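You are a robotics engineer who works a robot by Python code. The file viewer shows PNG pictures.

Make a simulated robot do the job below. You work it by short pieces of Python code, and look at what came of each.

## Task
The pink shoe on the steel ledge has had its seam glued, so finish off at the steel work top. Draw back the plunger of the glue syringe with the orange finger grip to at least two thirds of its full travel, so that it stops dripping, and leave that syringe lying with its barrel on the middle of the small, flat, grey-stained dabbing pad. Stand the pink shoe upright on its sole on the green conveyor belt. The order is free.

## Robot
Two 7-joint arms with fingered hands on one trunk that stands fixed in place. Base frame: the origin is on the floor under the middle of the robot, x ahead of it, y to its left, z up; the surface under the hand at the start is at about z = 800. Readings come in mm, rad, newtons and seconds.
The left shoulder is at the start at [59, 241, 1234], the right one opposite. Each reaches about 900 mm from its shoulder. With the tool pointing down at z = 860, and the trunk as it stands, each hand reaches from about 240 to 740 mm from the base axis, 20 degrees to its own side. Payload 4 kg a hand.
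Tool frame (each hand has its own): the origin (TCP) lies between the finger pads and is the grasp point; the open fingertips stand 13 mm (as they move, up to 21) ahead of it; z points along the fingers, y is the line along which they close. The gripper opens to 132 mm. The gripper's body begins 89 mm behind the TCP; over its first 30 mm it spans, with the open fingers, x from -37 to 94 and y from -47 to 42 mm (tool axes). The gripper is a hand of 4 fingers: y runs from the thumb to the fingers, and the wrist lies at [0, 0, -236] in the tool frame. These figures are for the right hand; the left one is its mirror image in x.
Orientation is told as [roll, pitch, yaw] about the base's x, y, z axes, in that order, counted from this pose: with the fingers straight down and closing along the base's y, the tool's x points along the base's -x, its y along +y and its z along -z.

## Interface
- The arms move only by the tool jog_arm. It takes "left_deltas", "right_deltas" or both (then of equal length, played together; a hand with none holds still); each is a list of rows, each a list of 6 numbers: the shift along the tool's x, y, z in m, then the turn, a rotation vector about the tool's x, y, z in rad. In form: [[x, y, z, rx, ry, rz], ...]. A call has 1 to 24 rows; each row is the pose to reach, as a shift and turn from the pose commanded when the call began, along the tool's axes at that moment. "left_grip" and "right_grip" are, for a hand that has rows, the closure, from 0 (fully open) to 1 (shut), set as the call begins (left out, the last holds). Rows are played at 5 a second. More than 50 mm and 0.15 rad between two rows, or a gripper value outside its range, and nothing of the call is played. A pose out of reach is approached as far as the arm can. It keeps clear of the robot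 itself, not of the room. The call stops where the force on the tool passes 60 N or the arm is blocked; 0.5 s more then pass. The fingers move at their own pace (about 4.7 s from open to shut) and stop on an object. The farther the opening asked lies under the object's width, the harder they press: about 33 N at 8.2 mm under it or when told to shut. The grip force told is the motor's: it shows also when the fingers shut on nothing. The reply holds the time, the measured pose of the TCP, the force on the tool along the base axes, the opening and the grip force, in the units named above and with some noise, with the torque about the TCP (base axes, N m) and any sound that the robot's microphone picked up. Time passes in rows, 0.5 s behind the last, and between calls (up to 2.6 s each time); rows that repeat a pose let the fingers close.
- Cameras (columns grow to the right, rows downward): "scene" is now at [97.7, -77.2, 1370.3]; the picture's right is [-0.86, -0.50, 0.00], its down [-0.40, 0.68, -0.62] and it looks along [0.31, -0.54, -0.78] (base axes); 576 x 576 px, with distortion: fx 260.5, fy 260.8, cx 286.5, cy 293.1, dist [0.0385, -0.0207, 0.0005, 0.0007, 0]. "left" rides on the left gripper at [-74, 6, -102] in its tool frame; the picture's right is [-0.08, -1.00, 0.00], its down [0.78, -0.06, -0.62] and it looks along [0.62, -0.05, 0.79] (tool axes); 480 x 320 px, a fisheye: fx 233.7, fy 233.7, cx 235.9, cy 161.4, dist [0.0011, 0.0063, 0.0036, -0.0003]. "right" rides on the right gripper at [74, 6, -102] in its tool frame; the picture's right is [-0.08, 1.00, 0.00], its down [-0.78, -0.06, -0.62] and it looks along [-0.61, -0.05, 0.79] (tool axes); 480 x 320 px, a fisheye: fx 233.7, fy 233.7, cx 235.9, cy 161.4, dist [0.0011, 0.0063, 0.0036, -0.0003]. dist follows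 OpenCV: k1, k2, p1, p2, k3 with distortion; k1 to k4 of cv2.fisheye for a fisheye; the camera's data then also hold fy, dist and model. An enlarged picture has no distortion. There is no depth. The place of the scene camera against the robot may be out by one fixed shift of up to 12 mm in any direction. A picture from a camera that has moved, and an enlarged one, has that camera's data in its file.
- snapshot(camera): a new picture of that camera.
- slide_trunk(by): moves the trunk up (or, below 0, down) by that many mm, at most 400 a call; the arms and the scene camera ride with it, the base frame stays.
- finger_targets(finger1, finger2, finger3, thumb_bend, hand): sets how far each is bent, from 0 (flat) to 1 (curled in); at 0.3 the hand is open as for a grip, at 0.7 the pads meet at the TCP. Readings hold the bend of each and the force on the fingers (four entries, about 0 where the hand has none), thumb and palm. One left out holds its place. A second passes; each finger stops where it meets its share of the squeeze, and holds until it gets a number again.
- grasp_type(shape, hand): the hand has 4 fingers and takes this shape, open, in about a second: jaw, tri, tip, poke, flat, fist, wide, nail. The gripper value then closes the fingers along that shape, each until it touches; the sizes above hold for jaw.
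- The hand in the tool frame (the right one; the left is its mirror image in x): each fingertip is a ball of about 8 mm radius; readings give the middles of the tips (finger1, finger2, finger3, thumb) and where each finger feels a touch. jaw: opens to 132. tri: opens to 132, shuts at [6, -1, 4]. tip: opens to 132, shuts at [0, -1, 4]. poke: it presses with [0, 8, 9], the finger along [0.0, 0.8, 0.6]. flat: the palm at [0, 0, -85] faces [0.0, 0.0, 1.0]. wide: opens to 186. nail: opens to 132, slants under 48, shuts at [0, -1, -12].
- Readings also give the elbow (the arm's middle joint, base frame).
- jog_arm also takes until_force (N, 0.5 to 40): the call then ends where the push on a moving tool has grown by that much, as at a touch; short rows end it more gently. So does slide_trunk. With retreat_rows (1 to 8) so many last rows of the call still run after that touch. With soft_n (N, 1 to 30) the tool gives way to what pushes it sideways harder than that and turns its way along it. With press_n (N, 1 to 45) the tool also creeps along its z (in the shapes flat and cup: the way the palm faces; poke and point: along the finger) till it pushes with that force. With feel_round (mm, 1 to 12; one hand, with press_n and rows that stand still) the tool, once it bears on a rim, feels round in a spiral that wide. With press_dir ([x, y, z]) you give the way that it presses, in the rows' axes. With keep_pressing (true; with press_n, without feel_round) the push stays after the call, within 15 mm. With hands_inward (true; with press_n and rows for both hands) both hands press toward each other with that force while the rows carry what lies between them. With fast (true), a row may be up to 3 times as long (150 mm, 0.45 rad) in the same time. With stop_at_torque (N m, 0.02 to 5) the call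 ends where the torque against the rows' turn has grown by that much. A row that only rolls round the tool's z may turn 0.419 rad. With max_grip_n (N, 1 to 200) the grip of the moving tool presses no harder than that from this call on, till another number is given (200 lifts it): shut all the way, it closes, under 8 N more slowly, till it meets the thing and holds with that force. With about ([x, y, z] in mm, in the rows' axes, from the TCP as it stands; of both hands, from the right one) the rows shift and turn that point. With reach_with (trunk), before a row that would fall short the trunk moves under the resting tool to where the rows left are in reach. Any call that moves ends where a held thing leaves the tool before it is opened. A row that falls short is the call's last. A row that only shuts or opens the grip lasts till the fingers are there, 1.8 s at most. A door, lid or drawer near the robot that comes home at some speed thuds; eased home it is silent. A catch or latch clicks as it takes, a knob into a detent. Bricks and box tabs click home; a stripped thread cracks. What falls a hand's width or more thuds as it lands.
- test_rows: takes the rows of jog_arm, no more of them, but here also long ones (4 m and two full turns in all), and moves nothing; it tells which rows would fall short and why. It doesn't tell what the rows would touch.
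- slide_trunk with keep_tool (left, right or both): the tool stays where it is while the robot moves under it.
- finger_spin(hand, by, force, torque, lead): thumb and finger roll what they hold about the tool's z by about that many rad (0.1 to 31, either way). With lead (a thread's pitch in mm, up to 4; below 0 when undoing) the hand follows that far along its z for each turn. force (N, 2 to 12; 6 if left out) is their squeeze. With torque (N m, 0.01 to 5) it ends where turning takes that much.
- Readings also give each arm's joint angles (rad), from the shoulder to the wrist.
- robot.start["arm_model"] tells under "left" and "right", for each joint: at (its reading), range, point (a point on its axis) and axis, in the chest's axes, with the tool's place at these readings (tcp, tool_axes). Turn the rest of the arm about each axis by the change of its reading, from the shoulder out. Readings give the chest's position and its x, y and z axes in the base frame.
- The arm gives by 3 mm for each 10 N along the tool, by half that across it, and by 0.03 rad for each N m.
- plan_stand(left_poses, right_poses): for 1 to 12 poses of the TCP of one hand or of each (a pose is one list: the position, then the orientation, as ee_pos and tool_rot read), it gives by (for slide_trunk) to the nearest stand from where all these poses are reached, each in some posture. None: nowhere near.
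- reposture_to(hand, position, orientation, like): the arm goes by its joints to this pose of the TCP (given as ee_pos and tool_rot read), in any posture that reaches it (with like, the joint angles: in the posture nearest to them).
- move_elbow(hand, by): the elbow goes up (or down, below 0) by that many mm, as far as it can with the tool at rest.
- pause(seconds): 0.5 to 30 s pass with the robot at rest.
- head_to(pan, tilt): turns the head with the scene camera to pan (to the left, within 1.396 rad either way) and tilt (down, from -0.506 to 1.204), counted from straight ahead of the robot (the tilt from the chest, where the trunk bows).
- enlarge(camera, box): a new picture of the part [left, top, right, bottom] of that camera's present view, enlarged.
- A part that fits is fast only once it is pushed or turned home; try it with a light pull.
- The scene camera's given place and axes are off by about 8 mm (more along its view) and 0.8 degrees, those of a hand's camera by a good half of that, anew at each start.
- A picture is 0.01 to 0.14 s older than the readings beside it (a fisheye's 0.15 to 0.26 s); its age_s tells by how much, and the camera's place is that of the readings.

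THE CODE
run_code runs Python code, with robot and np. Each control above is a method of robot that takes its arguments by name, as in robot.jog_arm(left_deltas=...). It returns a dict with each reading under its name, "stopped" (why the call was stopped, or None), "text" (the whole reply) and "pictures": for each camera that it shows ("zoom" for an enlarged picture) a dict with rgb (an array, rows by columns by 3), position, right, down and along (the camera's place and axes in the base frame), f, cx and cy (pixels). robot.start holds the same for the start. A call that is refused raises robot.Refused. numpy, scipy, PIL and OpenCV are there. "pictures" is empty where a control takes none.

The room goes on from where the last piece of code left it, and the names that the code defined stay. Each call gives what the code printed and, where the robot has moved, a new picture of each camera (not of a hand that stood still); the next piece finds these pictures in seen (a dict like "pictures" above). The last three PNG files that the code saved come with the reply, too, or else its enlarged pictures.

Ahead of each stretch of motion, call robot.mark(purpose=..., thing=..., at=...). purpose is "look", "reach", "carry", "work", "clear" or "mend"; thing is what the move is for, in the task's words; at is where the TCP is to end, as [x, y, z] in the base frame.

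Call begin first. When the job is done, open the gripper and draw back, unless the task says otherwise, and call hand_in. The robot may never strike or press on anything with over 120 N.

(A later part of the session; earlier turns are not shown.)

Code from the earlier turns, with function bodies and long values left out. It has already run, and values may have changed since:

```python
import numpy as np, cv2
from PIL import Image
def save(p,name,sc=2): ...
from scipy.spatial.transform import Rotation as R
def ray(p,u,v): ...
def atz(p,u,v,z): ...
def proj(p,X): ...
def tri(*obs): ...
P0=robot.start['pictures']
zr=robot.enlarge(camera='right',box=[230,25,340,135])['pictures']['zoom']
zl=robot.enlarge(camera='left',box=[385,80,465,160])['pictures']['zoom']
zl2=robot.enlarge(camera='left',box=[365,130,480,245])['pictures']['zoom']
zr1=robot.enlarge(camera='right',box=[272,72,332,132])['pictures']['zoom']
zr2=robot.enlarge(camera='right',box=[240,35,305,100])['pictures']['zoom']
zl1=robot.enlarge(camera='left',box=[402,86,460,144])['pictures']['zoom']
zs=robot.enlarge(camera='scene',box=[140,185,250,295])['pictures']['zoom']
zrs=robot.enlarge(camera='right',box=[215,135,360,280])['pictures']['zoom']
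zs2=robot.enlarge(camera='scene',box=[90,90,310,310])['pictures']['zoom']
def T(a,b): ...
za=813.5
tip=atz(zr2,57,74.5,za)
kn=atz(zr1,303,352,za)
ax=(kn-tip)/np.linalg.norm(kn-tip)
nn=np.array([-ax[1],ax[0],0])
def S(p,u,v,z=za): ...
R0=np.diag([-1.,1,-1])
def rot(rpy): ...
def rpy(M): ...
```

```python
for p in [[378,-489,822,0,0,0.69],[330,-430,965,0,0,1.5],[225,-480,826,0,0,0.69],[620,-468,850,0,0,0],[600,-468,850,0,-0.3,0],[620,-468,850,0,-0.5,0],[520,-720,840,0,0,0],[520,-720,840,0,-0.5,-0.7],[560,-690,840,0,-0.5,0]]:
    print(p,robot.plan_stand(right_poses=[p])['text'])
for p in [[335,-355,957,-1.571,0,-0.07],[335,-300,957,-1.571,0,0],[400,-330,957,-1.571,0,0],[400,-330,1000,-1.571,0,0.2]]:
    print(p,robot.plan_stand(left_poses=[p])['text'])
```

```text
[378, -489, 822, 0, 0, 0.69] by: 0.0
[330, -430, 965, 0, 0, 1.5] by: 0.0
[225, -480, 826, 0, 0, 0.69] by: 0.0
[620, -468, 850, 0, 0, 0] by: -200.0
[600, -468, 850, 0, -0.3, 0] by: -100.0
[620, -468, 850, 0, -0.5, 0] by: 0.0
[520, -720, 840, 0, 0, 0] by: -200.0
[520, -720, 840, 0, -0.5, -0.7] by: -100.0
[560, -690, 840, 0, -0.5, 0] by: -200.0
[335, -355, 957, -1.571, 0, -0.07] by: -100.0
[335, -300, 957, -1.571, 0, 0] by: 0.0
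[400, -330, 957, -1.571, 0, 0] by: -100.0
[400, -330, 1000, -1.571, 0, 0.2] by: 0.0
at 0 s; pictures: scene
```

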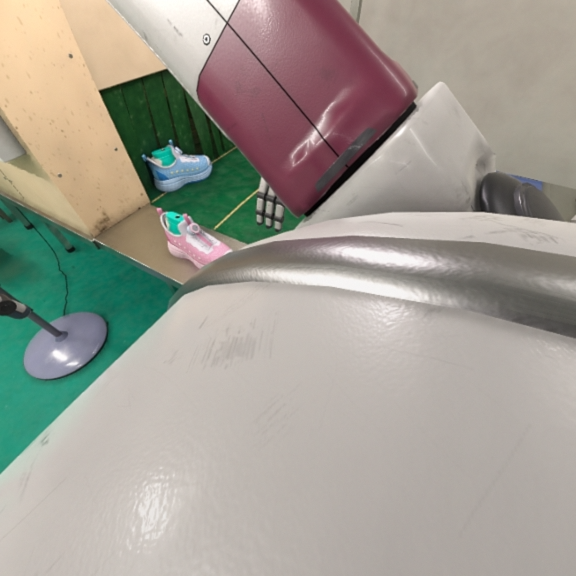

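```python
from scipy.optimize import least_squares
AM=robot.start['arm_model']
CP=np.array(robot.start['chest position']);CA=np.array(robot.start['chest axes']).T
def fk(h,q,dz=0):
    m=AM[h];Rm=np.eye(3);t=np.zeros(3);pts=[]
    for i in range(7):
        p=np.array(m['point'][i]);a=np.array(m['axis'][i]);a/=np.linalg.norm(a)
        pts.append(Rm@p+t)
        Ri=R.from_rotvec(a*(q[i]-m['at'][i])).as_matrix()
        t=Rm@(p-Ri@p)+t;Rm=Rm@Ri
    P=Rm@np.array(m['tcp'])+t;M=Rm@np.array(m['tool_axes']).T
    o=CP+[0,0,dz]
    return CA@P+o,CA@M,np.array([CA@p+o for p in pts])
def ik(h,P,M,dz=0,q0=None):
    m=AM[h];q0=np.array(m['at'] if q0 is None else q0);rg=np.array(m['range'])
    def f(q):
        p,mm,_=fk(h,q,dz)
        return np.r_[(p-P),300*R.from_matrix(mm@M.T).as_rotvec(),1.0*(q-q0)]
    r=least_squares(f,np.clip(q0,rg[:,0]+1e-3,rg[:,1]-1e-3),bounds=(rg[:,0],rg[:,1]))
    p,mm,pts=fk(h,r.x,dz)
    return r.x.round(2),round(float(np.linalg.norm(r.fun[:6])),1),pts[3].round(0),round(float(np.linalg.norm(pts[5]-pts[1])))
print(fk('left',AM['left']['at'])[0],fk('right',AM['right']['at'])[0])
for dz in(0,-100,-150,-200):
  print(dz)
  for p in [[378,-489,822,0,0,0.69],[330,-430,965,0,0,1.5],[225,-480,826,0,0,0.69],[620,-468,850,0,0,0],[600,-468,850,0,-0.3,0],[520,-720,830,0,0,0],[520,-720,830,0,-0.3,-0.5]]:
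    print(' R',p,ik('right',np.array(p[:3]),rot(p[3:]),dz))
  for p in [[335,-355,957,-1.571,0,-0.07],[335,-300,957,-1.571,0,0],[400,-330,1000,-1.571,0,0.2]]:
    print(' L',p,ik('left',np.array(p[:3]),rot(p[3:]),dz))
```

```text
[ 460.847   -4.7   1107.42 ] [ 358.187 -543.7   1017.299]
0
 R [378, -489, 822, 0, 0, 0.69] (array([ 1.88,  0.08, -0.72,  1.87, -1.64,  0.67, -0.92]), 0.0, array([ 393., -289., 1305.]), 441)
 R [330, -430, 965, 0, 0, 1.5] (array([ 2.6 ,  0.23, -0.57,  2.28, -2.66,  0.29, -0.99]), 0.0, array([ 261., -336., 1497.]), 332)
 R [225, -480, 826, 0, 0, 0.69] (array([ 1.61,  0.  , -0.94,  2.26, -1.14,  1.1 , -1.48]), 0.0, array([ 402., -266., 1217.]), 338)
 R [620, -468, 850, 0, 0, 0] (array([ 1.61,  0.04, -0.94,  0.88, -2.01,  1.1 ,  0.76]), 0.0, array([ 401., -278., 1218.]), 623)
 R [600, -468, 850, 0, -0.3, 0] (array([ 1.82,  0.02, -0.71,  1.39, -1.65,  0.71,  0.16]), 0.0, array([ 399., -267., 1285.]), 546)
 R [520, -720, 830, 0, 0, 0] (array([ 1.33,  0.71, -0.88,  0.19, -2.03,  1.24,  0.68]), 18.1, array([ 291., -482., 1149.]), 663)
 R [520, -720, 830, 0, -0.3, -0.5] (array([ 1.58,  0.52, -0.84,  0.87, -1.8 ,  0.82,  0.65]), 0.0, array([ 346., -431., 1208.]), 624)
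 L [335, -355, 957, -1.571, 0, -0.07] (array([ 1.23, -0.15,  1.1 ,  1.42,  1.44, -0.45, -0.18]), 0.0, array([ 367.,  165., 1100.]), 541)
 L [335, -300, 957, -1.571, 0, 0] (array([ 1.11,  0.07,  1.24,  1.64,  1.55, -0.33, -0.5 ]), 0.0, array([ 358.,  236., 1063.]), 496)
 L [400, -330, 1000, -1.571, 0, 0.2] (array([ 1.25, -0.03,  1.23,  1.59,  2.11, -0.47, -0.86]), 0.0, array([ 376.,  201., 1105.]), 507)
-100
 R [378, -489, 822, 0, 0, 0.69] (array([ 2.19,  0.07, -0.77,  1.99, -1.99,  0.65, -0.72]), 0.0, array([ 356., -287., 1304.]), 411)
 R [330, -430, 965, 0, 0, 1.5] (array([ 2.73, -0.06, -0.74,  2.26, -2.58,  0.66, -1.07]), 0.0, array([ 226., -241., 1436.]), 337)
 R [225, -480, 826, 0, 0, 0.69] (array([ 2.04,  0.05, -1.04,  2.39, -1.49,  0.88, -1.47]), 0.0, array([ 375., -286., 1265.]), 300)
 R [620, -468, 850, 0, 0, 0] (array([ 1.8 , -0.02, -1.  ,  1.01, -2.06,  1.21,  0.73]), 0.0, array([ 400., -260., 1184.]), 607)
 R [600, -468, 850, 0, -0.3, 0] (array([ 2.  , -0.06, -0.81,  1.49, -1.77,  0.83,  0.25]), 0.0, array([ 384., -244., 1249.]), 526)
 R [520, -720, 830, 0, 0, 0] (array([ 1.53,  0.72, -1.02,  0.19, -2.05,  1.41,  0.68]), 4.1, array([ 297., -488., 1100.]), 663)
 R [520, -720, 830, 0, -0.3, -0.5] (array([ 1.82,  0.45, -0.97,  1.04, -1.87,  0.92,  0.64]), 0.0, array([ 354., -413., 1181.]), 603)
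 L [335, -355, 957, -1.571, 0, -0.07] (array([ 1.25, -0.05,  1.38,  1.63,  1.85, -0.17, -0.64]), 0.0, array([ 377.,  193., 1011.]), 497)
 L [335, -300, 957, -1.571, 0, 0] (array([ 1.38,  0.07,  1.24,  1.84,  2.1 , -0.39, -0.81]), 0.0, array([ 393.,  236., 1048.]), 448)
 L [400, -330, 1000, -1.571, 0, 0.2] (array([ 1.61, -0.06,  1.17,  1.76,  2.41, -0.6 , -0.83]), 0.0, array([ 400.,  191., 1123.]), 469)
-150
 R [378, -489, 822, 0, 0, 0.69] (array([ 2.27,  0.  , -0.85,  2.01, -2.09,  0.74, -0.64]), 0.0, array([ 341., -265., 1281.]), 405)
 R [330, -430, 965, 0, 0, 1.5] (array([ 2.78, -0.17, -0.82,  2.22, -2.6 ,  0.84, -1.07]), 0.0, array([ 210., -206., 1393.]), 350)
 R [225, -480, 826, 0, 0, 0.69] (array([ 2.72,  0.32, -0.92,  2.42, -2.39,  0.27, -0.8 ]), 0.0, array([ 216., -373., 1362.]), 292)
 R [620, -468, 850, 0, 0, 0] (array([ 1.87, -0.03, -1.03,  1.03, -2.09,  1.29,  0.73]), 0.0, array([ 395., -256., 1161.]), 605)
 R [600, -468, 850, 0, -0.3, 0] (array([ 2.08, -0.09, -0.87,  1.51, -1.84,  0.91,  0.31]), 0.0, array([ 374., -233., 1224.]), 523)
 R [520, -720, 830, 0, 0, 0] (array([ 1.63,  0.72, -1.06,  0.2 , -2.09,  1.49,  0.68]), 1.6, array([ 299., -488., 1076.]), 663)
 R [520, -720, 830, 0, -0.3, -0.5] (array([ 1.91,  0.42, -1.04,  1.07, -1.92,  0.98,  0.66]), 0.0, array([ 352., -406., 1161.]), 599)
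 L [335, -355, 957, -1.571, 0, -0.07] (array([ 1.46, -0.07,  1.33,  1.7 ,  2.07, -0.27, -0.66]), 0.0, array([ 395.,  188., 1028.]), 481)
 L [335, -300, 957, -1.571, 0, 0] (array([ 1.56,  0.05,  1.22,  1.91,  2.24, -0.45, -0.78]), 0.0, array([ 403.,  230., 1058.]), 430)
 L [400, -330, 1000, -1.571, 0, 0.2] (array([ 1.77, -0.07,  1.18,  1.81,  2.51, -0.62, -0.76]), 0.0, array([ 397.,  189., 1130.]), 457)
-200
 R [378, -489, 822, 0, 0, 0.69] (array([ 2.35, -0.07, -0.93,  2.02, -2.18,  0.85, -0.58]), 0.0, array([ 325., -243., 1253.]), 404)
 R [330, -430, 965, 0, 0, 1.5] (array([ 2.82, -0.24, -0.89,  2.14, -2.64,  1.01, -1.05]), 0.0, array([ 194., -181., 1346.]), 370)
 R [225, -480, 826, 0, 0, 0.69] (array([ 2.67,  0.09, -1.05,  2.42, -2.3 ,  0.54, -0.89]), 0.0, array([ 238., -298., 1323.]), 292)
 R [620, -468, 850, 0, 0, 0] (array([ 1.94, -0.04, -1.07,  1.01, -2.12,  1.37,  0.74]), 0.0, array([ 389., -255., 1134.]), 607)
 R [600, -468, 850, 0, -0.3, 0] (array([ 2.14, -0.12, -0.93,  1.5 , -1.9 ,  1.  ,  0.36]), 0.0, array([ 364., -224., 1195.]), 524)
 R [520, -720, 830, 0, 0, 0] (array([ 1.73,  0.72, -1.11,  0.19, -2.13,  1.56,  0.68]), 1.9, array([ 299., -488., 1052.]), 663)
 R [520, -720, 830, 0, -0.3, -0.5] (array([ 1.99,  0.4 , -1.11,  1.07, -1.96,  1.05,  0.69]), 0.0, array([ 348., -400., 1137.]), 599)
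 L [335, -355, 957, -1.571, 0, -0.07] (array([ 1.63, -0.08,  1.32,  1.75,  2.2 , -0.31, -0.62]), 0.0, array([ 399.,  185., 1035.]), 471)
 L [335, -300, 957, -1.571, 0, 0] (array([ 1.72,  0.05,  1.24,  1.96,  2.34, -0.47, -0.73]), 0.0, array([ 402.,  228., 1065.]), 418)
 L [400, -330, 1000, -1.571, 0, 0.2] (array([ 1.94, -0.07,  1.19,  1.83,  2.59, -0.61, -0.68]), 0.0, array([ 385.,  188., 1134.]), 450)
at 0 s; pictures: none, as the robot has not moved
```

```python
from scipy.spatial.transform import Slerp
from scipy.interpolate import PchipInterpolator
cmd={h:(np.array(robot.start[h+'_ee_pos']),rot([0,0,0])) for h in('left','right')}
last=robot.start
def path(h,wps,n,ease=True,hold=0):
    P0_,M0=cmd[h]
    Ps=[P0_]+[np.array(w[0],float) for w in wps];Ms=[M0]+[w[1] for w in wps]
    d=[0]
    for i in range(1,len(Ps)):
        d.append(d[-1]+max(np.linalg.norm(Ps[i]-Ps[i-1]),300*R.from_matrix(Ms[i]@Ms[i-1].T).magnitude(),1e-3))
    d=np.array(d)/d[-1]
    t=np.arange(1,n+1)/n
    if ease: t=0.35*t+0.65*(3*t**2-2*t**3)
    t=np.clip(t,0,1)
    pp=PchipInterpolator(d,np.array(Ps))(t);mm=Slerp(d,R.from_matrix(np.array(Ms)))(t).as_matrix()
    rows=[list(map(float,np.r_[M0.T@(p-P0_)/1000,R.from_matrix(M0.T@m).as_rotvec()])) for p,m in zip(pp,mm)]
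    return rows+[rows[-1]]*hold
def show(r,hs=('right',)):
    print('t',r.get('time_s'),'stopped',r['stopped'])
    for h in hs:
        print({k[len(h)+1:]:v for k,v in r.items() if k.startswith(h+'_')})
    print({k:v for k,v in r.items() if not k.startswith(('left_','right_')) and k not in('text','pictures','stopped','time_s','chest axes','head pan, tilt')})
def go(right=None,left=None,n=10,hold=0,ease=True,test=False,**kw):
    global last
    a={};W={'right':right,'left':left}
    for h,w in W.items():
        if w is not None: a[h+'_deltas']=path(h,w,n,ease,hold)
    if test:
        print(robot.test_rows(**a)['text']);return
    r=robot.jog_arm(**a,**kw);last=r
    for h,w in W.items():
        if w is not None:
            cmd[h]=(np.array(w[-1][0],float),w[-1][1]) if not r['stopped'] else (np.array(r[h+'_ee_pos']),rot(r[h+'_tool_rot']))
    show(r,[h for h in W if W[h] is not None]);return r
yaw=np.arctan2(ax[1],ax[0]);G=tip+64.5*ax
robot.mark(purpose='reach',thing='glue syringe with the orange finger grip',at=[float(G[0]),float(G[1]),822])
r=go(right=[([G[0],G[1],880],rot([0,0,yaw]))],n=14,right_grip=0.68)
print(r['text'])
```

```text
t 3.3 stopped None
{'ee_pos': [380.0, -486.5, 880.0], 'tool_rot': [0.001, 0.001, 0.696], 'force': [0.2, -0.5, -0.2], 'ft_torque': [0.04, 0.01, 0.01], 'width': 42.9, 'finger_force': 0.0, 'shape': 'jaw', 'bend': [0.57, 0.57, 0.57, 0.57], 'finger forces': [0.0, 0.0, 0.1, 0.0, 0.1, 0.0], 'fingertips': [[22.8, 28.9, 4.6], [0.3, 28.9, 5.5], [-23.7, 29.0, 4.1], [-0.1, -30.5, 3.2]], 'joint angles': [2.098, 0.112, -0.709, 1.95, -1.895, 0.597, -0.782], 'elbow': [364.8, -299.8, 1374.9]}
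{"right joints allow a turn about the tool's z of": [3.84, -2.967], 'trunk travel left (down, up)': [-246.0, 105.0], 'chest position': [39.3, -0.1, 1235.1]}
time_s: 3.3
left_ee_pos: [459.8, -4.2, 1106.4]
left_tool_rot: [-0.001, 0.0, 0.001]
left_force: [-0.6, -1.3, -0.3]
left_ft_torque: [0.0, -0.03, -0.05]
left_width: 132.0
left_finger_force: 0.0
left_shape: jaw
left_bend: [0.3, 0.3, 0.3, 0.3]
left_finger forces: [0.1, 0.1, 0.0, 0.0, 0.1, 0.0]
left_fingertips: [[-23.4, 74.0, 5.2], [-0.2, 73.6, 4.3], [23.0, 73.9, 4.8], [-0.3, -76.3, 4.2]]
left_joint angles: [2.227, 0.195, 1.143, 1.693, 2.169, 1.264, -0.302]
left_elbow: [341.7, 280.8, 1423.2]
right_ee_pos: [380.0, -486.5, 880.0]
right_tool_rot: [0.001, 0.001, 0.696]
right_force: [0.2, -0.5, -0.2]
right_ft_torque: [0.04, 0.01, 0.01]
right_width: 42.9
right_finger_force: 0.0
right_shape: jaw
right_bend: [0.57, 0.57, 0.57, 0.57]
right_finger forces: [0.0, 0.0, 0.1, 0.0, 0.1, 0.0]
right_fingertips: [[22.8, 28.9, 4.6], [0.3, 28.9, 5.5], [-23.7, 29.0, 4.1], [-0.1, -30.5, 3.2]]
right_joint angles: [2.098, 0.112, -0.709, 1.95, -1.895, 0.597, -0.782]
right_elbow: [364.8, -299.8, 1374.9]
right joints allow a turn about the tool's z of: [3.84, -2.967]
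trunk travel left (down, up): [-246.0, 105.0]
chest position: [39.3, -0.1, 1235.1]
chest axes: [[0.9994, 0.0, -0.0346], [0.0, 1.0, 0.0001], [0.0346, -0.0001, 0.9994]]
head pan, tilt: [-1.042, 0.902]
at 3 s; pictures: scene, right
```

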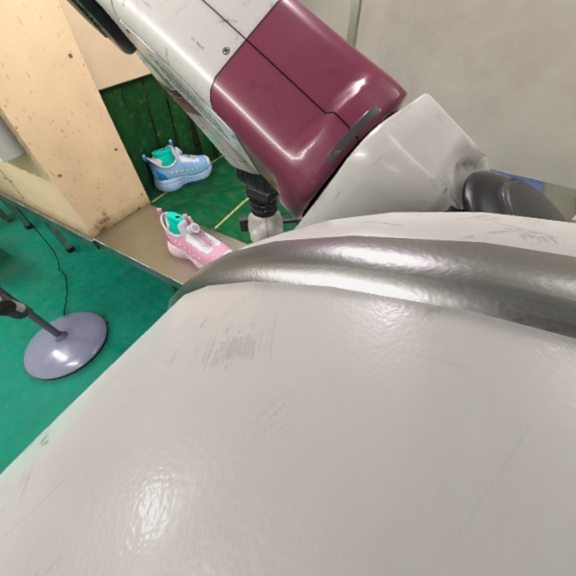

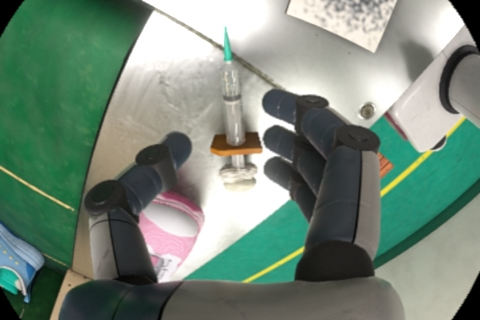

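```python
p1=robot.snapshot(camera='right')['pictures']['right']
z1=robot.enlarge(camera='right',box=[140,15,330,205])['pictures']['zoom']
z1p=robot.enlarge(camera='right',box=[280,0,410,130])['pictures']['zoom']
l1=robot.enlarge(camera='left',box=[385,80,480,175])['pictures']['zoom']
def toolpts(r,h):
    P=np.array(r[h+'_ee_pos']);M=rot(r[h+'_tool_rot'])
    return [P+M@np.array(t) for t in r[h+'_fingertips']]
def draw(p,name,pts=(),balls=(),sc=2):
    im=np.asarray(p['rgb']).astype(np.uint8);im=cv2.resize(im,None,fx=sc,fy=sc,interpolation=cv2.INTER_CUBIC).copy()
    for X in pts:
        u=(proj(p,X)+0.5)*sc;cv2.drawMarker(im,(int(u[0]),int(u[1])),(255,0,0),cv2.MARKER_CROSS,10,1)
    for X in balls:
        u=(proj(p,X)+0.5)*sc;d=(X-p['position'])@p['along'];cv2.circle(im,(int(u[0]),int(u[1])),int(8*p['f']/d*sc),(255,255,0),1)
    Image.fromarray(im).save(name)
sp=[tip+s_*ax for s_ in(0,33,54.2,64.5,98,148.8)]
draw(z1,'a.png',sp,toolpts(last,'right'));draw(l1,'b.png',sp,toolpts(last,'right'));draw(z1p,'c.png',[[262,-419,803],[291,-500,803]])
```

```text
at 3 s; pictures: a.png, b.png, c.png
```

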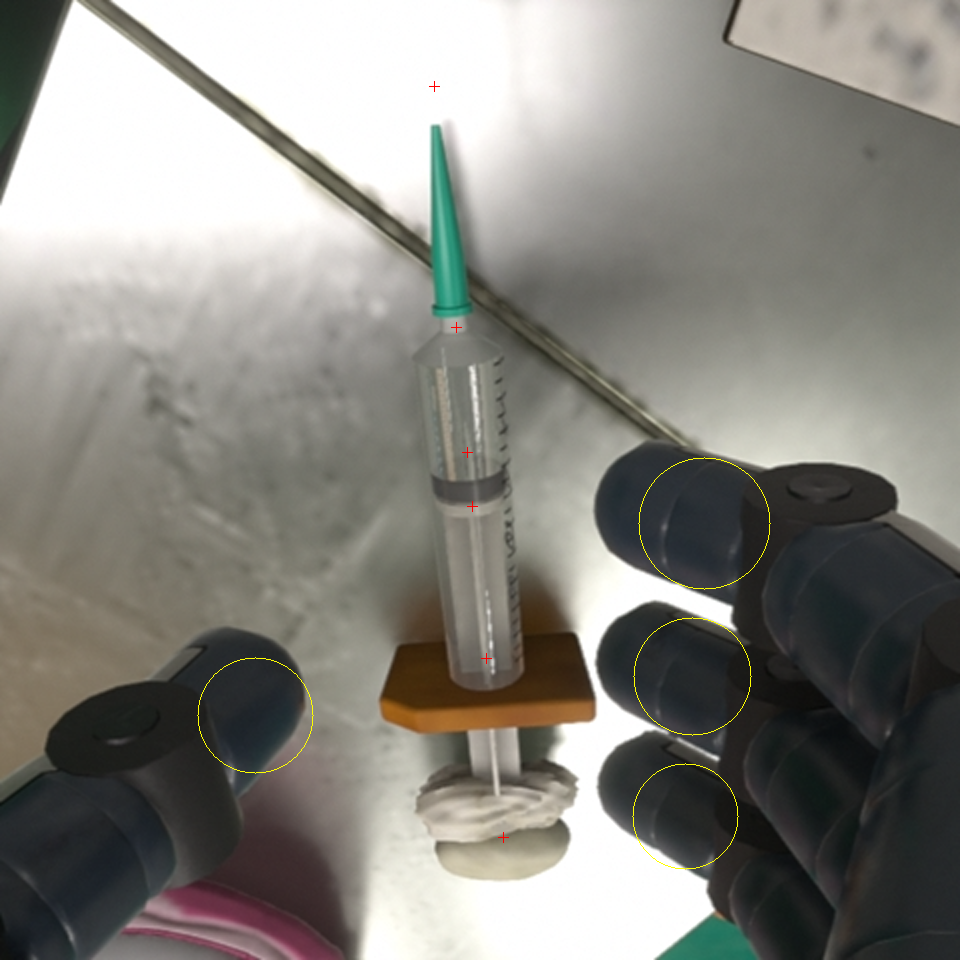

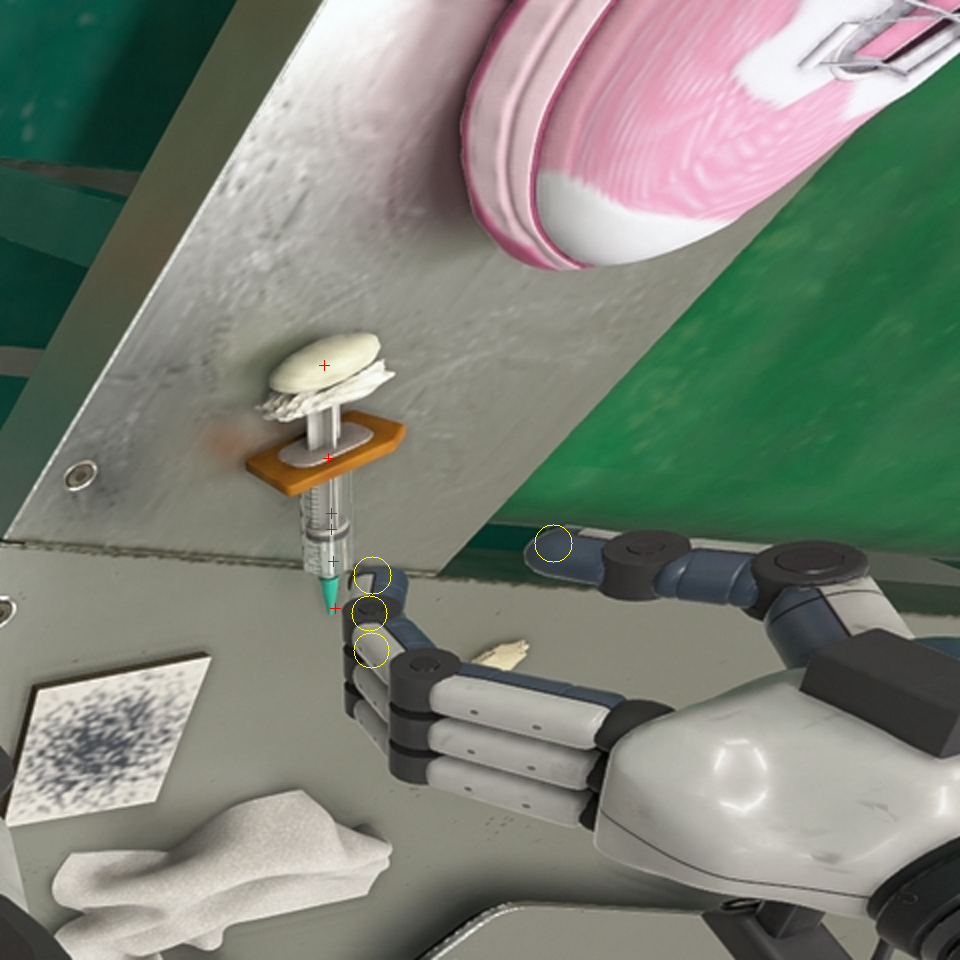

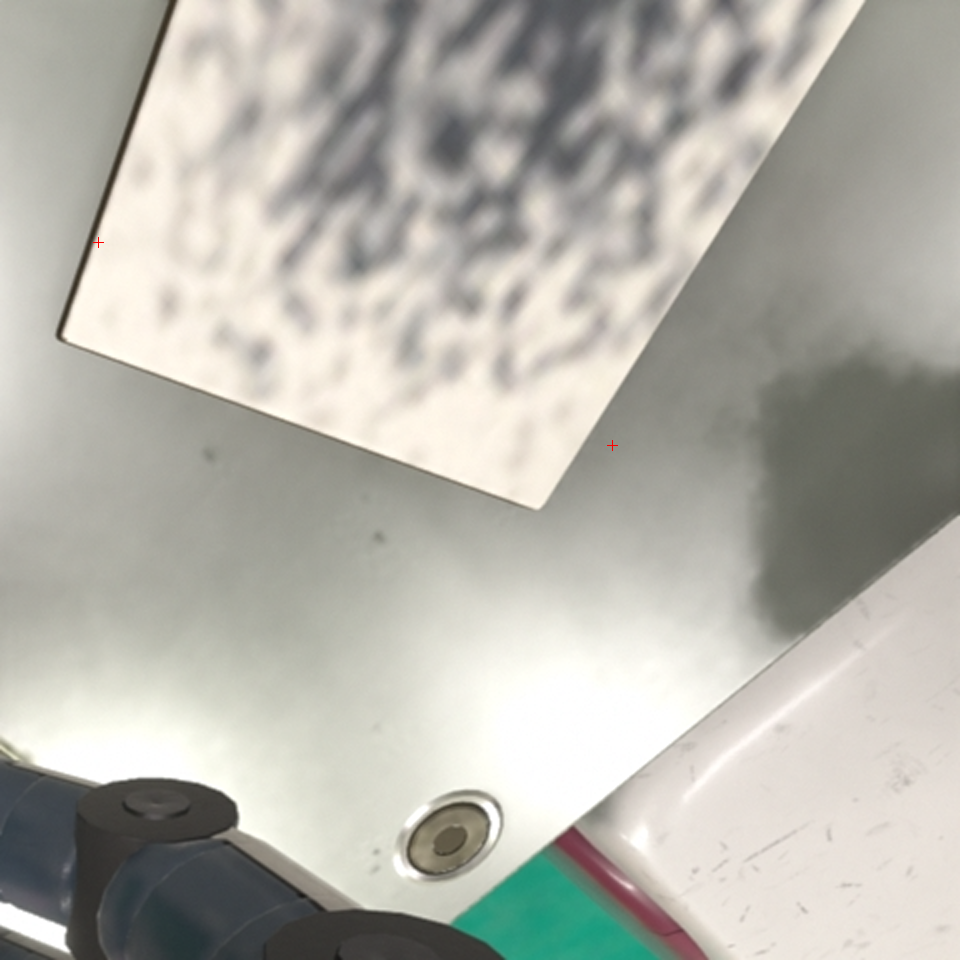

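```python
def cor(p,e):
    q=dict(p);M=np.array([p['right'],p['down'],p['along']]).T
    q['position']=np.array(p['position'])+M@e[:3]
    M2=M@R.from_rotvec(e[3:6]).as_matrix();q['right'],q['down'],q['along']=M2.T
    return q
def o2(c,p,u,v,sg=1.5,sc=2): return (c,p,u/sc-0.5,v/sc-0.5,sg)
OB={
'tip':[o2(0,zr2,114,149),o2(1,zl1,377,772),o2(0,z1,436,126),o2(1,l1,332,614)],
'cone':[o2(0,zr2,285,352,2),o2(0,z1,452,312)],
'sh':[o2(0,zr2,333,406,2),o2(0,z1,459,357)],
'end':[o2(0,zr2,701,845,3),o2(0,z1,486,675,2)],
'knob':[o2(0,zr1,606,704,3),o2(1,zl1,368,344,2),o2(0,z1,502,845,2)],
'fb1':[o2(0,zr1,465,186,2),o2(0,z1,576,632)],
'fb2':[o2(0,zr1,142,460,2),o2(0,z1,398,646)],
'screw':[o2(0,zr,944,466),o2(1,zl,104,508),o2(0,z1p,449,838),o2(1,l1,80,476)],
'padA':[o2(1,l1,211,657),o2(0,z1p,63,338),o2(0,z1,728,40),o2(0,P0['right'],803,39,1,3)],
'padB':[o2(1,l1,36,689),o2(0,z1p,541,508)],
'screw2':[o2(0,P0['right'],1056,77,0.7,3),o2(1,zl2,48,115,1,1)],
'ledge':[o2(0,P0['right'],616,168,1,3),o2(1,zl1,560,704,3),o2(0,p1,155,9,1.5,1)],
}
for n,a,b in [('dial',(574,449),(454,561)),('hole',(394,333),(446,718)),('htab',(202,248),(435,835)),('ttab',(469,306),(474,728)),('lx1',(712,593),(436,383)),('lx2',(626,543),(438,463)),('y1',(773,457),(50,429)),('y2',(113,192),(117,800)),('lc',(98,203),(141,802))]:
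    OB[n]=[o2(2,zs,*a,2.5),o2(0,zrs,*b)]
Pr=np.array(last['right_ee_pos']);Mr=rot(last['right_tool_rot'])
Ps=np.array(robot.start['right_ee_pos']);Ms=rot([0,0,0])
KN=[(Pr+Mr@np.array(t),o) for t,o in [([23,28,5],o2(0,z1,667,513,3)),([0,28,5],o2(0,z1,660,665,3)),([-23,28,5],o2(0,z1,655,788,3)),([0,-29.8,4],o2(0,z1,240,690,3)),([0,-29.8,4],o2(1,l1,548,552,2))]]
KN+=[(Ps+Ms@np.array(t),o) for t,o in [([-23,74,5],o2(2,zs2,888,686,2)),([0,74,5],o2(2,zs2,935,704,2)),([23,74,5],o2(2,zs2,985,722,2))]]
def BA(OB,KN):
    names=list(OB)
    X0=[tri(*[(o[1],o[2],o[3]) for o in OB[n]])[0] for n in names]
    sg=np.array([[2.5,2.5,3.5,.005,.005,.005]]*2+[[8,8,9,.009,.009,.009]])
    def f(x):
        E=x[:18].reshape(3,6);X=x[18:].reshape(-1,3);res=[(E/sg).ravel()]
        for n,Xi in zip(names,X):
            for c,p,u,v,s_ in OB[n]: res.append((proj(cor(p,E[c]),Xi)-[u,v])/s_)
        for Xi,(c,p,u,v,s_) in KN: res.append((proj(cor(p,E[c]),Xi)-[u,v])/s_)
        return np.concatenate(res)
    r=least_squares(f,np.r_[np.zeros(18),np.ravel(X0)],x_scale='jac',loss='soft_l1')
    return r.x[:18].reshape(3,6),dict(zip(names,r.x[18:].reshape(-1,3))),r
E,PT,rr=BA(OB,KN)
print(E);print(np.sqrt(np.mean(rr.fun**2)),rr.fun[-16:].round(1))
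for n in PT: print(n,PT[n].round(1),(Mr.T@(PT[n]-Pr)).round(1))
```

```text
[[ 1.895  1.669 -6.359 -0.007  0.006  0.01 ]
 [-0.572 -0.6    0.061  0.001 -0.    -0.005]
 [ 8.149  2.036 -0.169  0.001  0.005  0.007]]
10.58684202486509 [-0.6 -0.2 -0.5 -0.1 -0.5 -0.1  2.1  1.2  1.1 -0.   0.3  0.3  0.1  0.
 -0.5 -0.2]
tip [ 332.2 -524.3  814.2] [60.8  1.6 65.9]
cone [ 353.9 -506.8  808.2] [33.   1.1 71.8]
sh [ 357.1 -502.9  818.7] [28.   2.  61.3]
end [ 409.3 -460.   815.1] [-39.6   1.5  64.9]
knob [ 448.9 -426.9  815.1] [-91.2   1.5  64.8]
fb1 [ 397.9 -442.6  796.6] [-42.   22.1  83.4]
fb2 [ 424.9 -474.5  796.2] [-42.3 -19.7  83.7]
screw [ 386.2 -368.4  799.3] [-80.6  86.5  80.7]
padA [ 297.8 -493.2  804.5] [67.3 47.5 75.6]
padB [ 268.4 -413.1  803.7] [ 38.6 127.8  76.5]
screw2 [ 310.1 -369.8  798.3] [-21.3 134.3  81.8]
ledge [ 350.8 -580.2  799. ] [ 82.5 -53.3  81. ]
dial [ 603.3 -466.7  912.6] [-184.  -128.   -32.9]
hole [ 662.1 -467.8  927.5] [-228.4 -166.4  -47.9]
htab [ 730.7 -467.2  931.5] [-281.5 -210.   -52. ]
ttab [ 626.1 -467.2  949.3] [-201.2 -142.9  -69.6]
lx1 [ 567.3 -467.4  878.1] [-156.  -105.4    1.6]
lx2 [ 594.5 -466.4  885.1] [-177.5 -122.1   -5.4]
y1 [ 674.2 -594.7  796.4] [-156.5 -271.7   83.2]
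y2 [ 981.8 -594.9  796.9] [-392.4 -469.1   82.2]
lc [ 970.4 -581.1  803.9] [-392.5 -451.2   75.2]
at 3 s; pictures: none, as the robot has not moved
```

```python
def resid():
    for n in OB: print(n,[(proj(cor(p,E[c]),PT[n])-[u,v]).round(1).tolist() for c,p,u,v,s_ in OB[n]])
resid()
for z in (z1,z1p,zr,zr1,zr2,zrs,p1): print(z['position'],z['along'],z['f'],z['cx'],z['cy'])
```

```text
tip [[0.2, 0.3], [0.6, -0.3], [0.3, -0.7], [-0.7, -0.0]]
cone [[0.7, 0.9], [0.0, -1.1]]
sh [[0.1, 0.6], [0.3, -0.5]]
end [[-0.2, 0.3], [0.3, -0.1]]
knob [[-0.8, 0.2], [-0.4, 0.2], [0.3, 0.6]]
fb1 [[0.2, -0.6], [-0.7, 0.4]]
fb2 [[0.3, -0.3], [-0.6, 0.1]]
screw [[0.0, -2.7], [-0.2, 0.2], [-138.9, 120.1], [-0.2, 0.3]]
padA [[0.2, -1.1], [-0.1, -0.4], [0.6, 0.1], [-0.1, 1.5]]
padB [[0.2, -0.6], [0.1, -0.0]]
screw2 [[-0.2, 0.3], [-0.3, 0.4]]
ledge [[0.7, 0.4], [-1.4, 0.6], [-1.3, -0.7]]
dial [[0.2, 0.4], [-0.0, 0.2]]
hole [[0.0, 0.1], [-0.0, 0.0]]
htab [[-0.2, -0.7], [0.1, -0.3]]
ttab [[-0.3, -0.9], [0.1, -0.3]]
lx1 [[0.5, 0.7], [-0.0, 0.3]]
lx2 [[0.2, 0.3], [-0.0, 0.1]]
y1 [[0.2, 0.4], [-0.0, 0.2]]
y2 [[-0.0, -0.2], [0.0, -0.1]]
lc [[-0.1, -0.3], [0.0, -0.1]]
[ 319.8 -528.9  982.7] [ 0.499  0.361 -0.788] 478.4 242.4 377.1
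[ 319.8 -528.9  982.7] [ 0.499  0.361 -0.788] 498.8 -95.9 540.8
[ 284.2 -537.6 1119.9] [ 0.615 -0.048 -0.787] 798.4 33.4 570.2
[ 284.2 -537.6 1119.9] [ 0.615 -0.048 -0.787] 1580.9 -247.5 678.7
[ 284.2 -537.6 1119.9] [ 0.615 -0.048 -0.787] 1366.7 -4.3 847.6
[ 284.2 -537.6 1119.9] [ 0.615 -0.048 -0.787] 641.8 62.7 80.6
[ 319.8 -528.9  982.7] [ 0.499  0.361 -0.788] 233.7 235.9 161.4
at 3 s; pictures: none, as the robot has not moved
```

```python
OB['screw2'].append(OB['screw'].pop(2))
E,PT,rr=BA(OB,KN)
print(E);print(np.sqrt(np.mean(rr.fun**2)),rr.fun[-16:].round(1))
for n in PT: print(n,PT[n].round(1),(Mr.T@(PT[n]-Pr)).round(1))
c1=cor(z1,E[0])
for z in (812,814):
  for n,(u,v) in dict(tip=(436,126),sh=(459,357),shL=(415,358),shR=(504,357),stop=(468,472),end=(486,675),wadL=(417,805),wadR=(577,790),knob=(502,845)).items():
    X=atz(c1,u/2-.5,v/2-.5,z);print(z,n,X.round(1),(Mr.T@(X-Pr)).round(1))
```

```text
[[ 1.721  1.625 -5.702 -0.007  0.008  0.01 ]
 [-0.188 -0.939  0.281  0.001 -0.    -0.004]
 [ 8.193  1.761  0.035  0.     0.005  0.006]]
0.4836291862048422 [-0.6 -0.3 -0.5 -0.1 -0.6  0.   1.7  1.1  1.   0.   0.3  0.3  0.1  0.
 -0.5 -0.2]
tip [ 332.5 -523.9  814.6] [60.4  1.7 65.5]
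cone [ 354.  -506.5  808.9] [32.7  1.3 71.1]
sh [ 357.6 -502.4  817.4] [27.3  2.1 62.6]
end [ 410.1 -459.1  813.5] [-40.7   1.7  66.5]
knob [ 448.8 -426.5  815.4] [-91.3   1.8  64.5]
fb1 [ 398.6 -441.7  795.1] [-43.1  22.4  84.9]
fb2 [ 426.  -473.5  794. ] [-43.8 -19.6  86. ]
screw [ 387. -368.  800.] [-81.4  86.3  80. ]
padA [ 298.  -493.   804.7] [67.  47.5 75.4]
padB [ 268.5 -413.1  803.8] [ 38.5 127.7  76.4]
screw2 [ 310.6 -369.4  799.1] [-21.9 134.3  81. ]
ledge [ 351.  -579.6  799.5] [ 81.9 -52.9  80.5]
dial [ 602.7 -466.2  912.9] [-183.9 -127.1  -33.2]
hole [ 661.3 -467.1  927.8] [-228.2 -165.4  -48.2]
htab [ 729.7 -466.4  931.7] [-281.2 -208.7  -52.2]
ttab [ 625.5 -466.6  949.4] [-201.1 -142.1  -69.8]
lx1 [ 566.6 -466.9  878.5] [-155.8 -104.6    1.2]
lx2 [ 593.8 -465.8  885.5] [-177.3 -121.2   -5.8]
y1 [ 672.7 -593.3  797.5] [-156.3 -269.7   82.1]
y2 [ 979.  -593.   798.1] [-391.5 -465.9   81.1]
lc [ 967.7 -579.3  805. ] [-391.6 -448.1   74.2]
812 tip [ 332.8 -523.9  812. ] [60.1  1.5 68.1]
812 sh [ 358.9 -501.5  812. ] [25.7  1.9 68. ]
812 shL [ 363.6 -507.8  812. ] [26.2 -5.9 68. ]
812 shR [ 354.3 -495.1  812. ] [25.1  9.8 68. ]
812 stop [ 375.3 -488.2  812. ] [ 4.7  1.6 68. ]
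812 end [ 410.9 -458.5  812. ] [-41.7   1.6  68. ]
812 wadL [ 451.6 -450.2  812. ] [-78.3 -18.1  67.9]
812 wadR [ 425.4 -421.   812. ] [-76.9  21.1  67.9]
812 knob [ 450.7 -425.1  812. ] [-93.7   1.7  67.9]
814 tip [ 332.6 -523.9  814. ] [60.3  1.6 66.1]
814 sh [ 358.5 -501.9  814. ] [26.3  2.  66. ]
814 shL [ 363. -508.  814.] [26.7 -5.7 66. ]
814 shR [ 353.9 -495.4  814. ] [25.7  9.8 66. ]
814 stop [ 374.6 -488.7  814. ] [ 5.5  1.7 66. ]
814 end [ 409.9 -459.3  814. ] [-40.4   1.6  66. ]
814 wadL [ 450.1 -451.1  814. ] [-76.6 -17.8  65.9]
814 wadR [ 424.2 -422.2  814. ] [-75.2  20.9  65.9]
814 knob [ 449.2 -426.3  814. ] [-91.7   1.8  65.9]
at 3 s; pictures: none, as the robot has not moved
```

```python
Pc,Mc=cmd['right']
Pg=Pc+Mr@np.array([-4,2.6,0]);Pg[2]=818.0
robot.mark(purpose='reach',thing='glue syringe with the orange finger grip',at=Pg.tolist())
r=go(right=[(Pg,Mc)],n=7,right_grip=0.76)
z2=robot.enlarge(camera='right',box=[110,35,370,295])['pictures']['zoom']
l2=robot.enlarge(camera='left',box=[402,86,460,144])['pictures']['zoom']
sp=[[332.6,-523.9,814],[358.5,-501.9,814],[409.9,-459.3,814],[449.2,-426.3,814]]
draw(cor(z2,E[0]),'a.png',sp,toolpts(last,'right'));draw(cor(l2,E[1]),'b.png',sp,toolpts(last,'right'))
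```

```text
t 5.2 stopped None
{'ee_pos': [381.7, -481.3, 818.8], 'tool_rot': [0.002, 0.002, 0.697], 'force': [-0.1, -0.4, 0.7], 'ft_torque': [0.02, 0.0, 0.01], 'width': 30.2, 'finger_force': 0.0, 'shape': 'jaw', 'bend': [0.6, 0.6, 0.6, 0.61], 'finger forces': [0.0, 0.1, 0.1, 0.0, 0.0, 0.0], 'fingertips': [[23.0, 24.0, 5.9], [-0.1, 24.8, 5.6], [-22.9, 24.0, 6.0], [-0.3, -24.1, 4.4]], 'joint angles': [1.972, 0.188, -0.597, 1.871, -1.778, 0.501, -0.866], 'elbow': [380.0, -322.4, 1331.6]}
{"right joints allow a turn about the tool's z of": [3.84, -2.967], 'trunk travel left (down, up)': [-246.0, 105.0], 'chest position': [39.2, 0.1, 1235.1]}
at 5 s; pictures: scene, right, a.png, b.png
```

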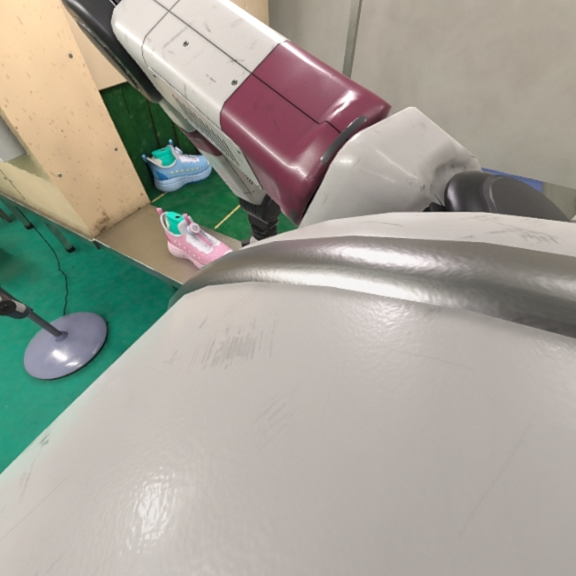

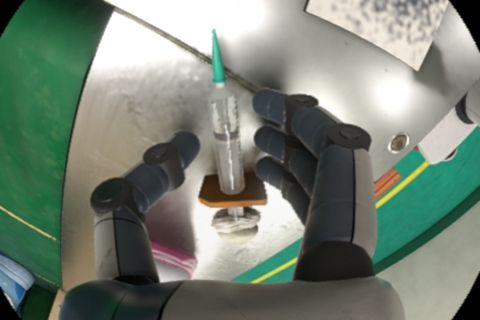

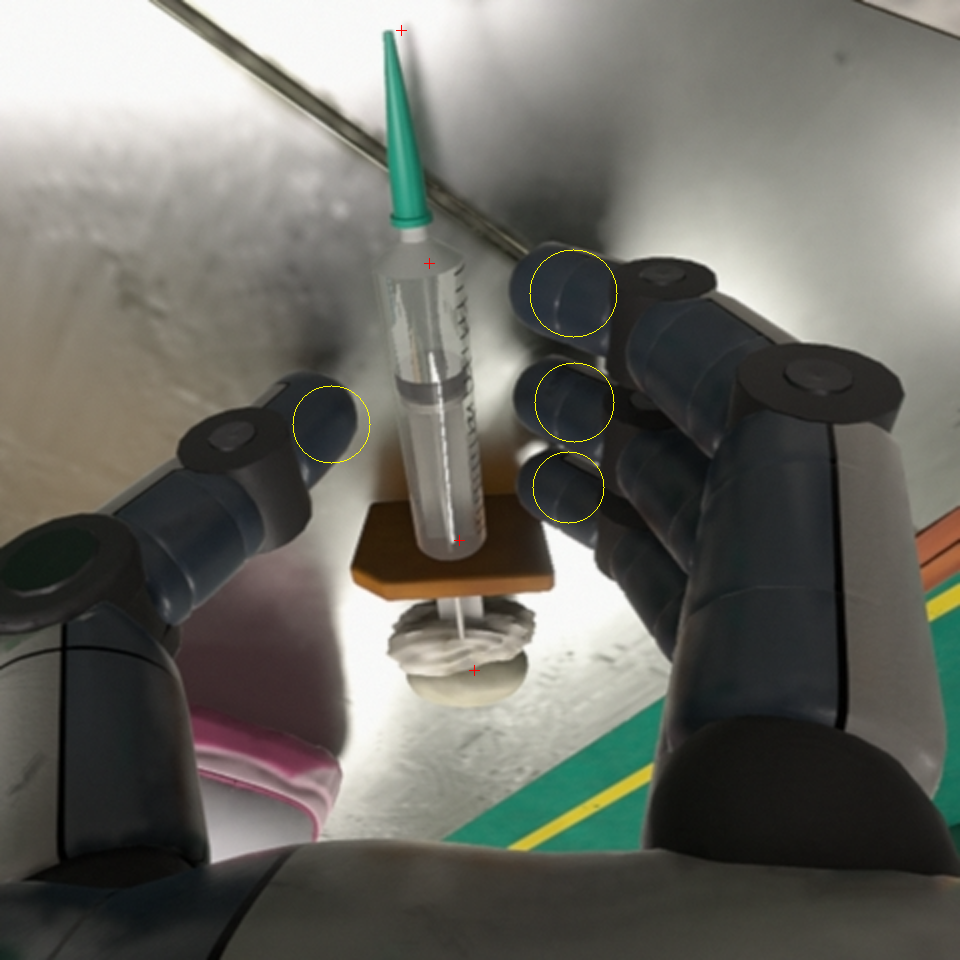

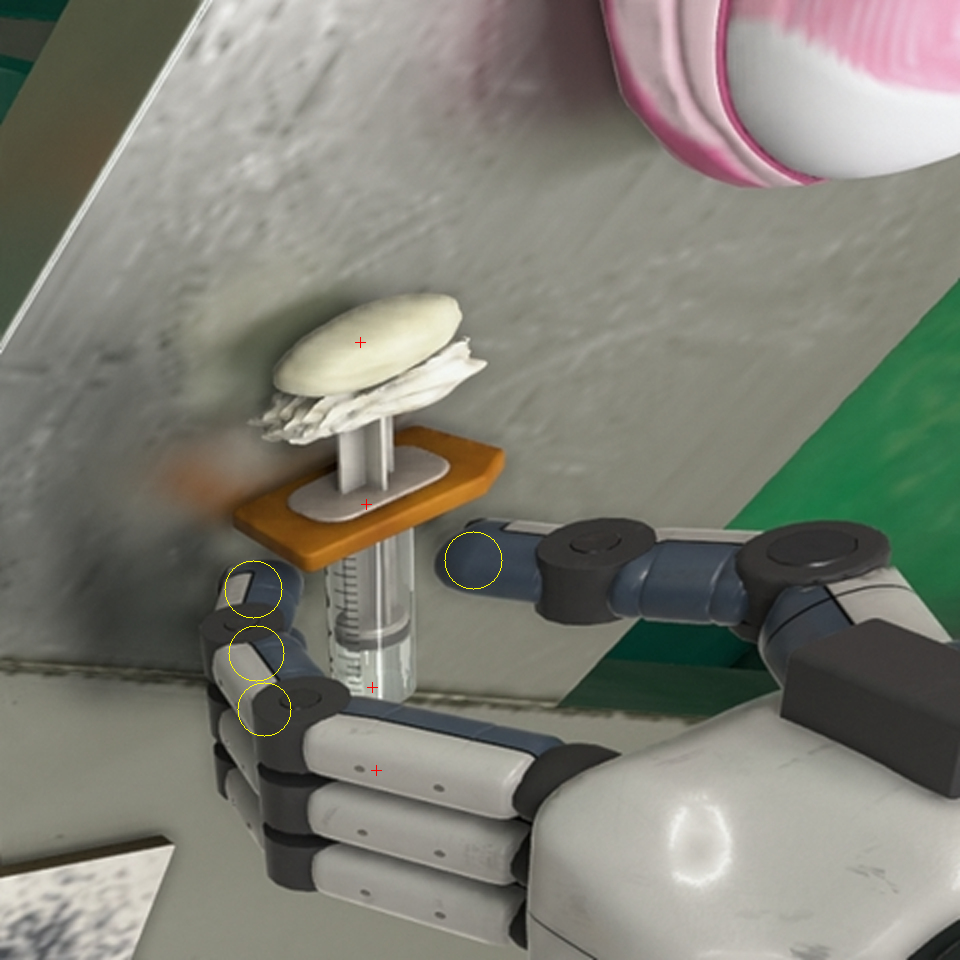

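```python
r=go(right=[cmd['right']],n=1,right_grip=1.0,max_grip_n=25)
z3=robot.enlarge(camera='right',box=[110,35,370,295])['pictures']['zoom']
l3=robot.enlarge(camera='left',box=[402,86,460,144])['pictures']['zoom']
draw(cor(z3,E[0]),'a.png',sp,toolpts(last,'right'));draw(cor(l3,E[1]),'b.png',sp,toolpts(last,'right'))
```

```text
t 6.7 stopped None
{'ee_pos': [382.2, -481.1, 818.7], 'tool_rot': [0.004, 0.002, 0.699], 'force': [-0.4, 0.4, -0.1], 'mean force': [0.06, 0.06, 0.13], 'ft_torque': [-0.03, 0.02, 0.01], 'width': 12.2, 'finger_force': 25.2, 'shape': 'jaw', 'bend': [0.68, 0.68, 0.68, 0.66], 'finger forces': [7.6, 8.0, 7.9, 0.1, 24.1, 0.0], 'fingertips': [[22.7, 12.4, 5.5], [0.9, 11.6, 5.0], [-23.5, 11.9, 4.4], [-0.5, -15.9, 3.2]], 'touch': [[23.0, 7.2, 3.5], [-0.1, 6.4, 4.0], [-23.8, 7.5, 3.0], [-0.8, -9.0, 3.4]], 'joint angles': [1.97, 0.187, -0.597, 1.871, -1.778, 0.501, -0.864], 'elbow': [380.0, -322.4, 1331.6]}
{"right joints allow a turn about the tool's z of": [3.84, -2.967], 'trunk travel left (down, up)': [-246.0, 105.0], 'chest position': [39.3, 0.0, 1235.1]}
at 7 s; pictures: scene, right, a.png, b.png
```

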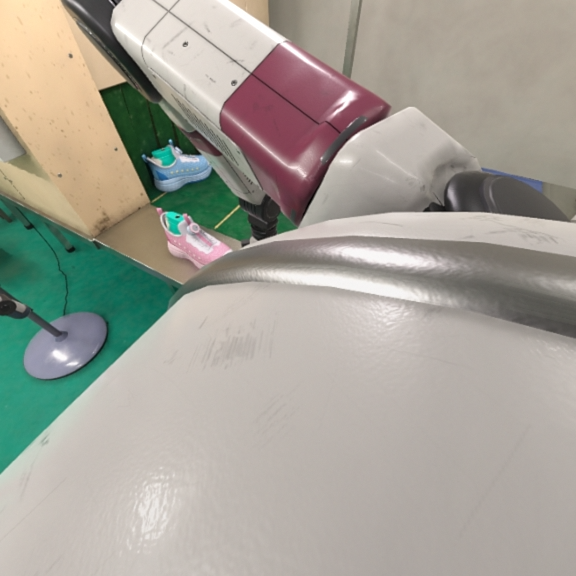

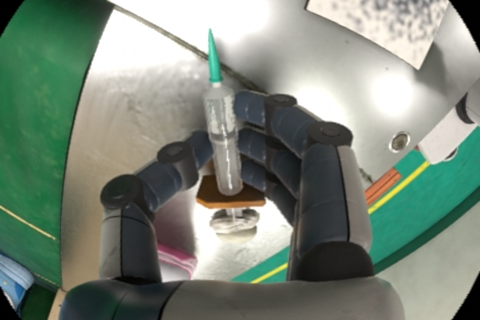

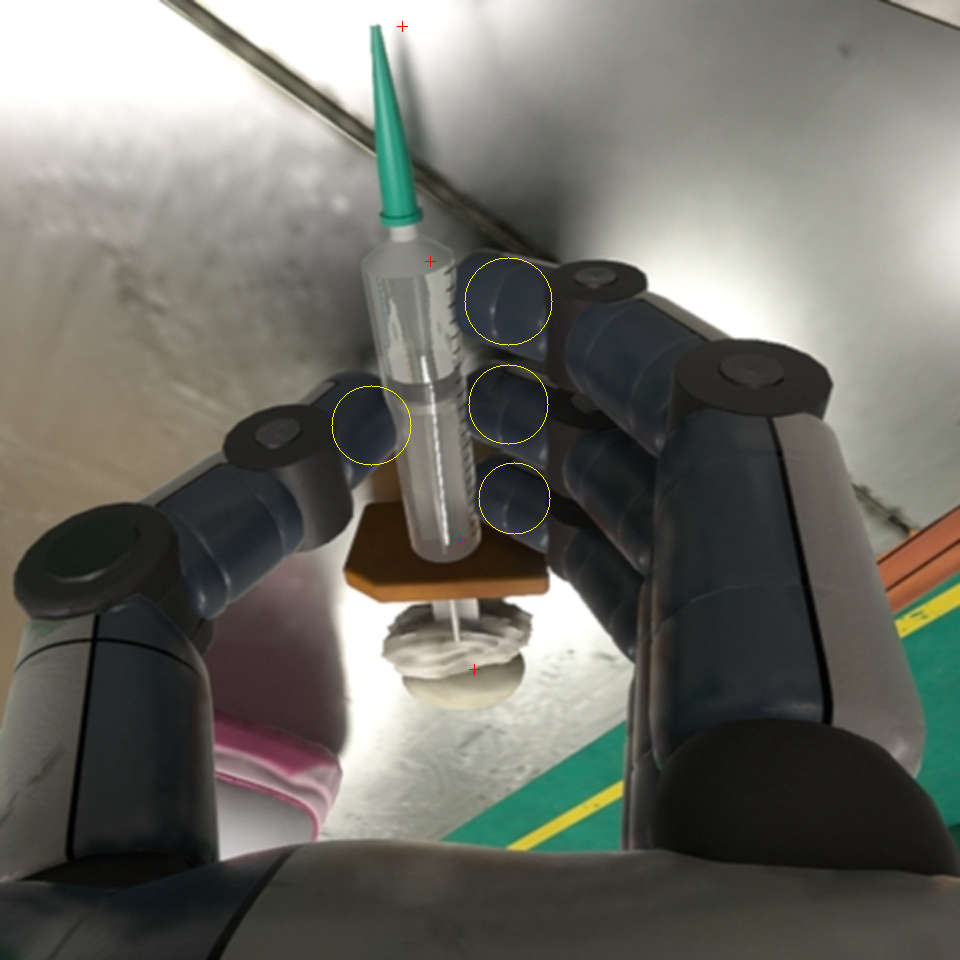

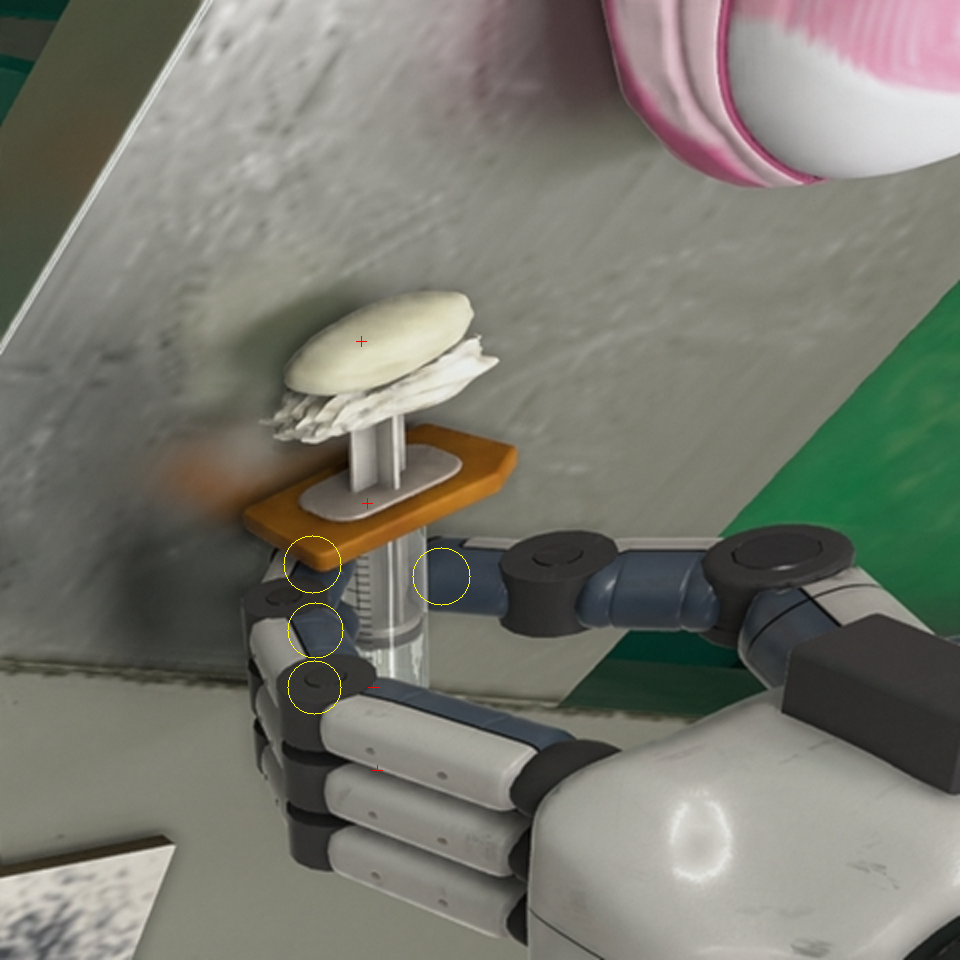

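```python
Pg=cmd['right'][0].copy()
PR=np.array([345,-390,1000.]);MR=rot([0,0,np.pi/2])
ML=rot([-np.pi/2,0,0])
PLg=PR+MR@np.array([-71-4.5,-1,3.2])+np.array([0,0,-1])
print(PLg,ML)
wr=[(Pg+[0,3,55],rot([0,0,yaw+0.05])),(PR,MR)]
go(right=wr,left=[(PLg+[0,60,0],ML)],n=18,test=True)
go(right=wr,left=[(PLg+[0,60,0],ML),(PLg+[0,-10,0],ML)],n=18,test=True)
```

```text
[ 346.  -314.5  995.8] [[-1.  0.  0.]
 [ 0.  0. -1.]
 [ 0. -1. -0.]]
every row is in reach
left fingertips at the last pose, as now bent (base frame): [[370.0, -260.0, 923.0], [347.0, -260.0, 923.0], [324.0, -260.0, 923.0], [347.0, -259.0, 1073.0]]
right fingertips at the last pose, as now bent (base frame): [[333.0, -412.0, 996.0], [333.0, -389.0, 996.0], [333.0, -366.0, 996.0], [360.0, -389.0, 998.0]]
every row is in reach
left fingertips at the last pose, as now bent (base frame): [[370.0, -330.0, 923.0], [347.0, -330.0, 923.0], [324.0, -330.0, 923.0], [347.0, -329.0, 1073.0]]
right fingertips at the last pose, as now bent (base frame): [[333.0, -412.0, 996.0], [333.0, -389.0, 996.0], [333.0, -366.0, 996.0], [360.0, -389.0, 998.0]]
at 7 s; pictures: scene
```

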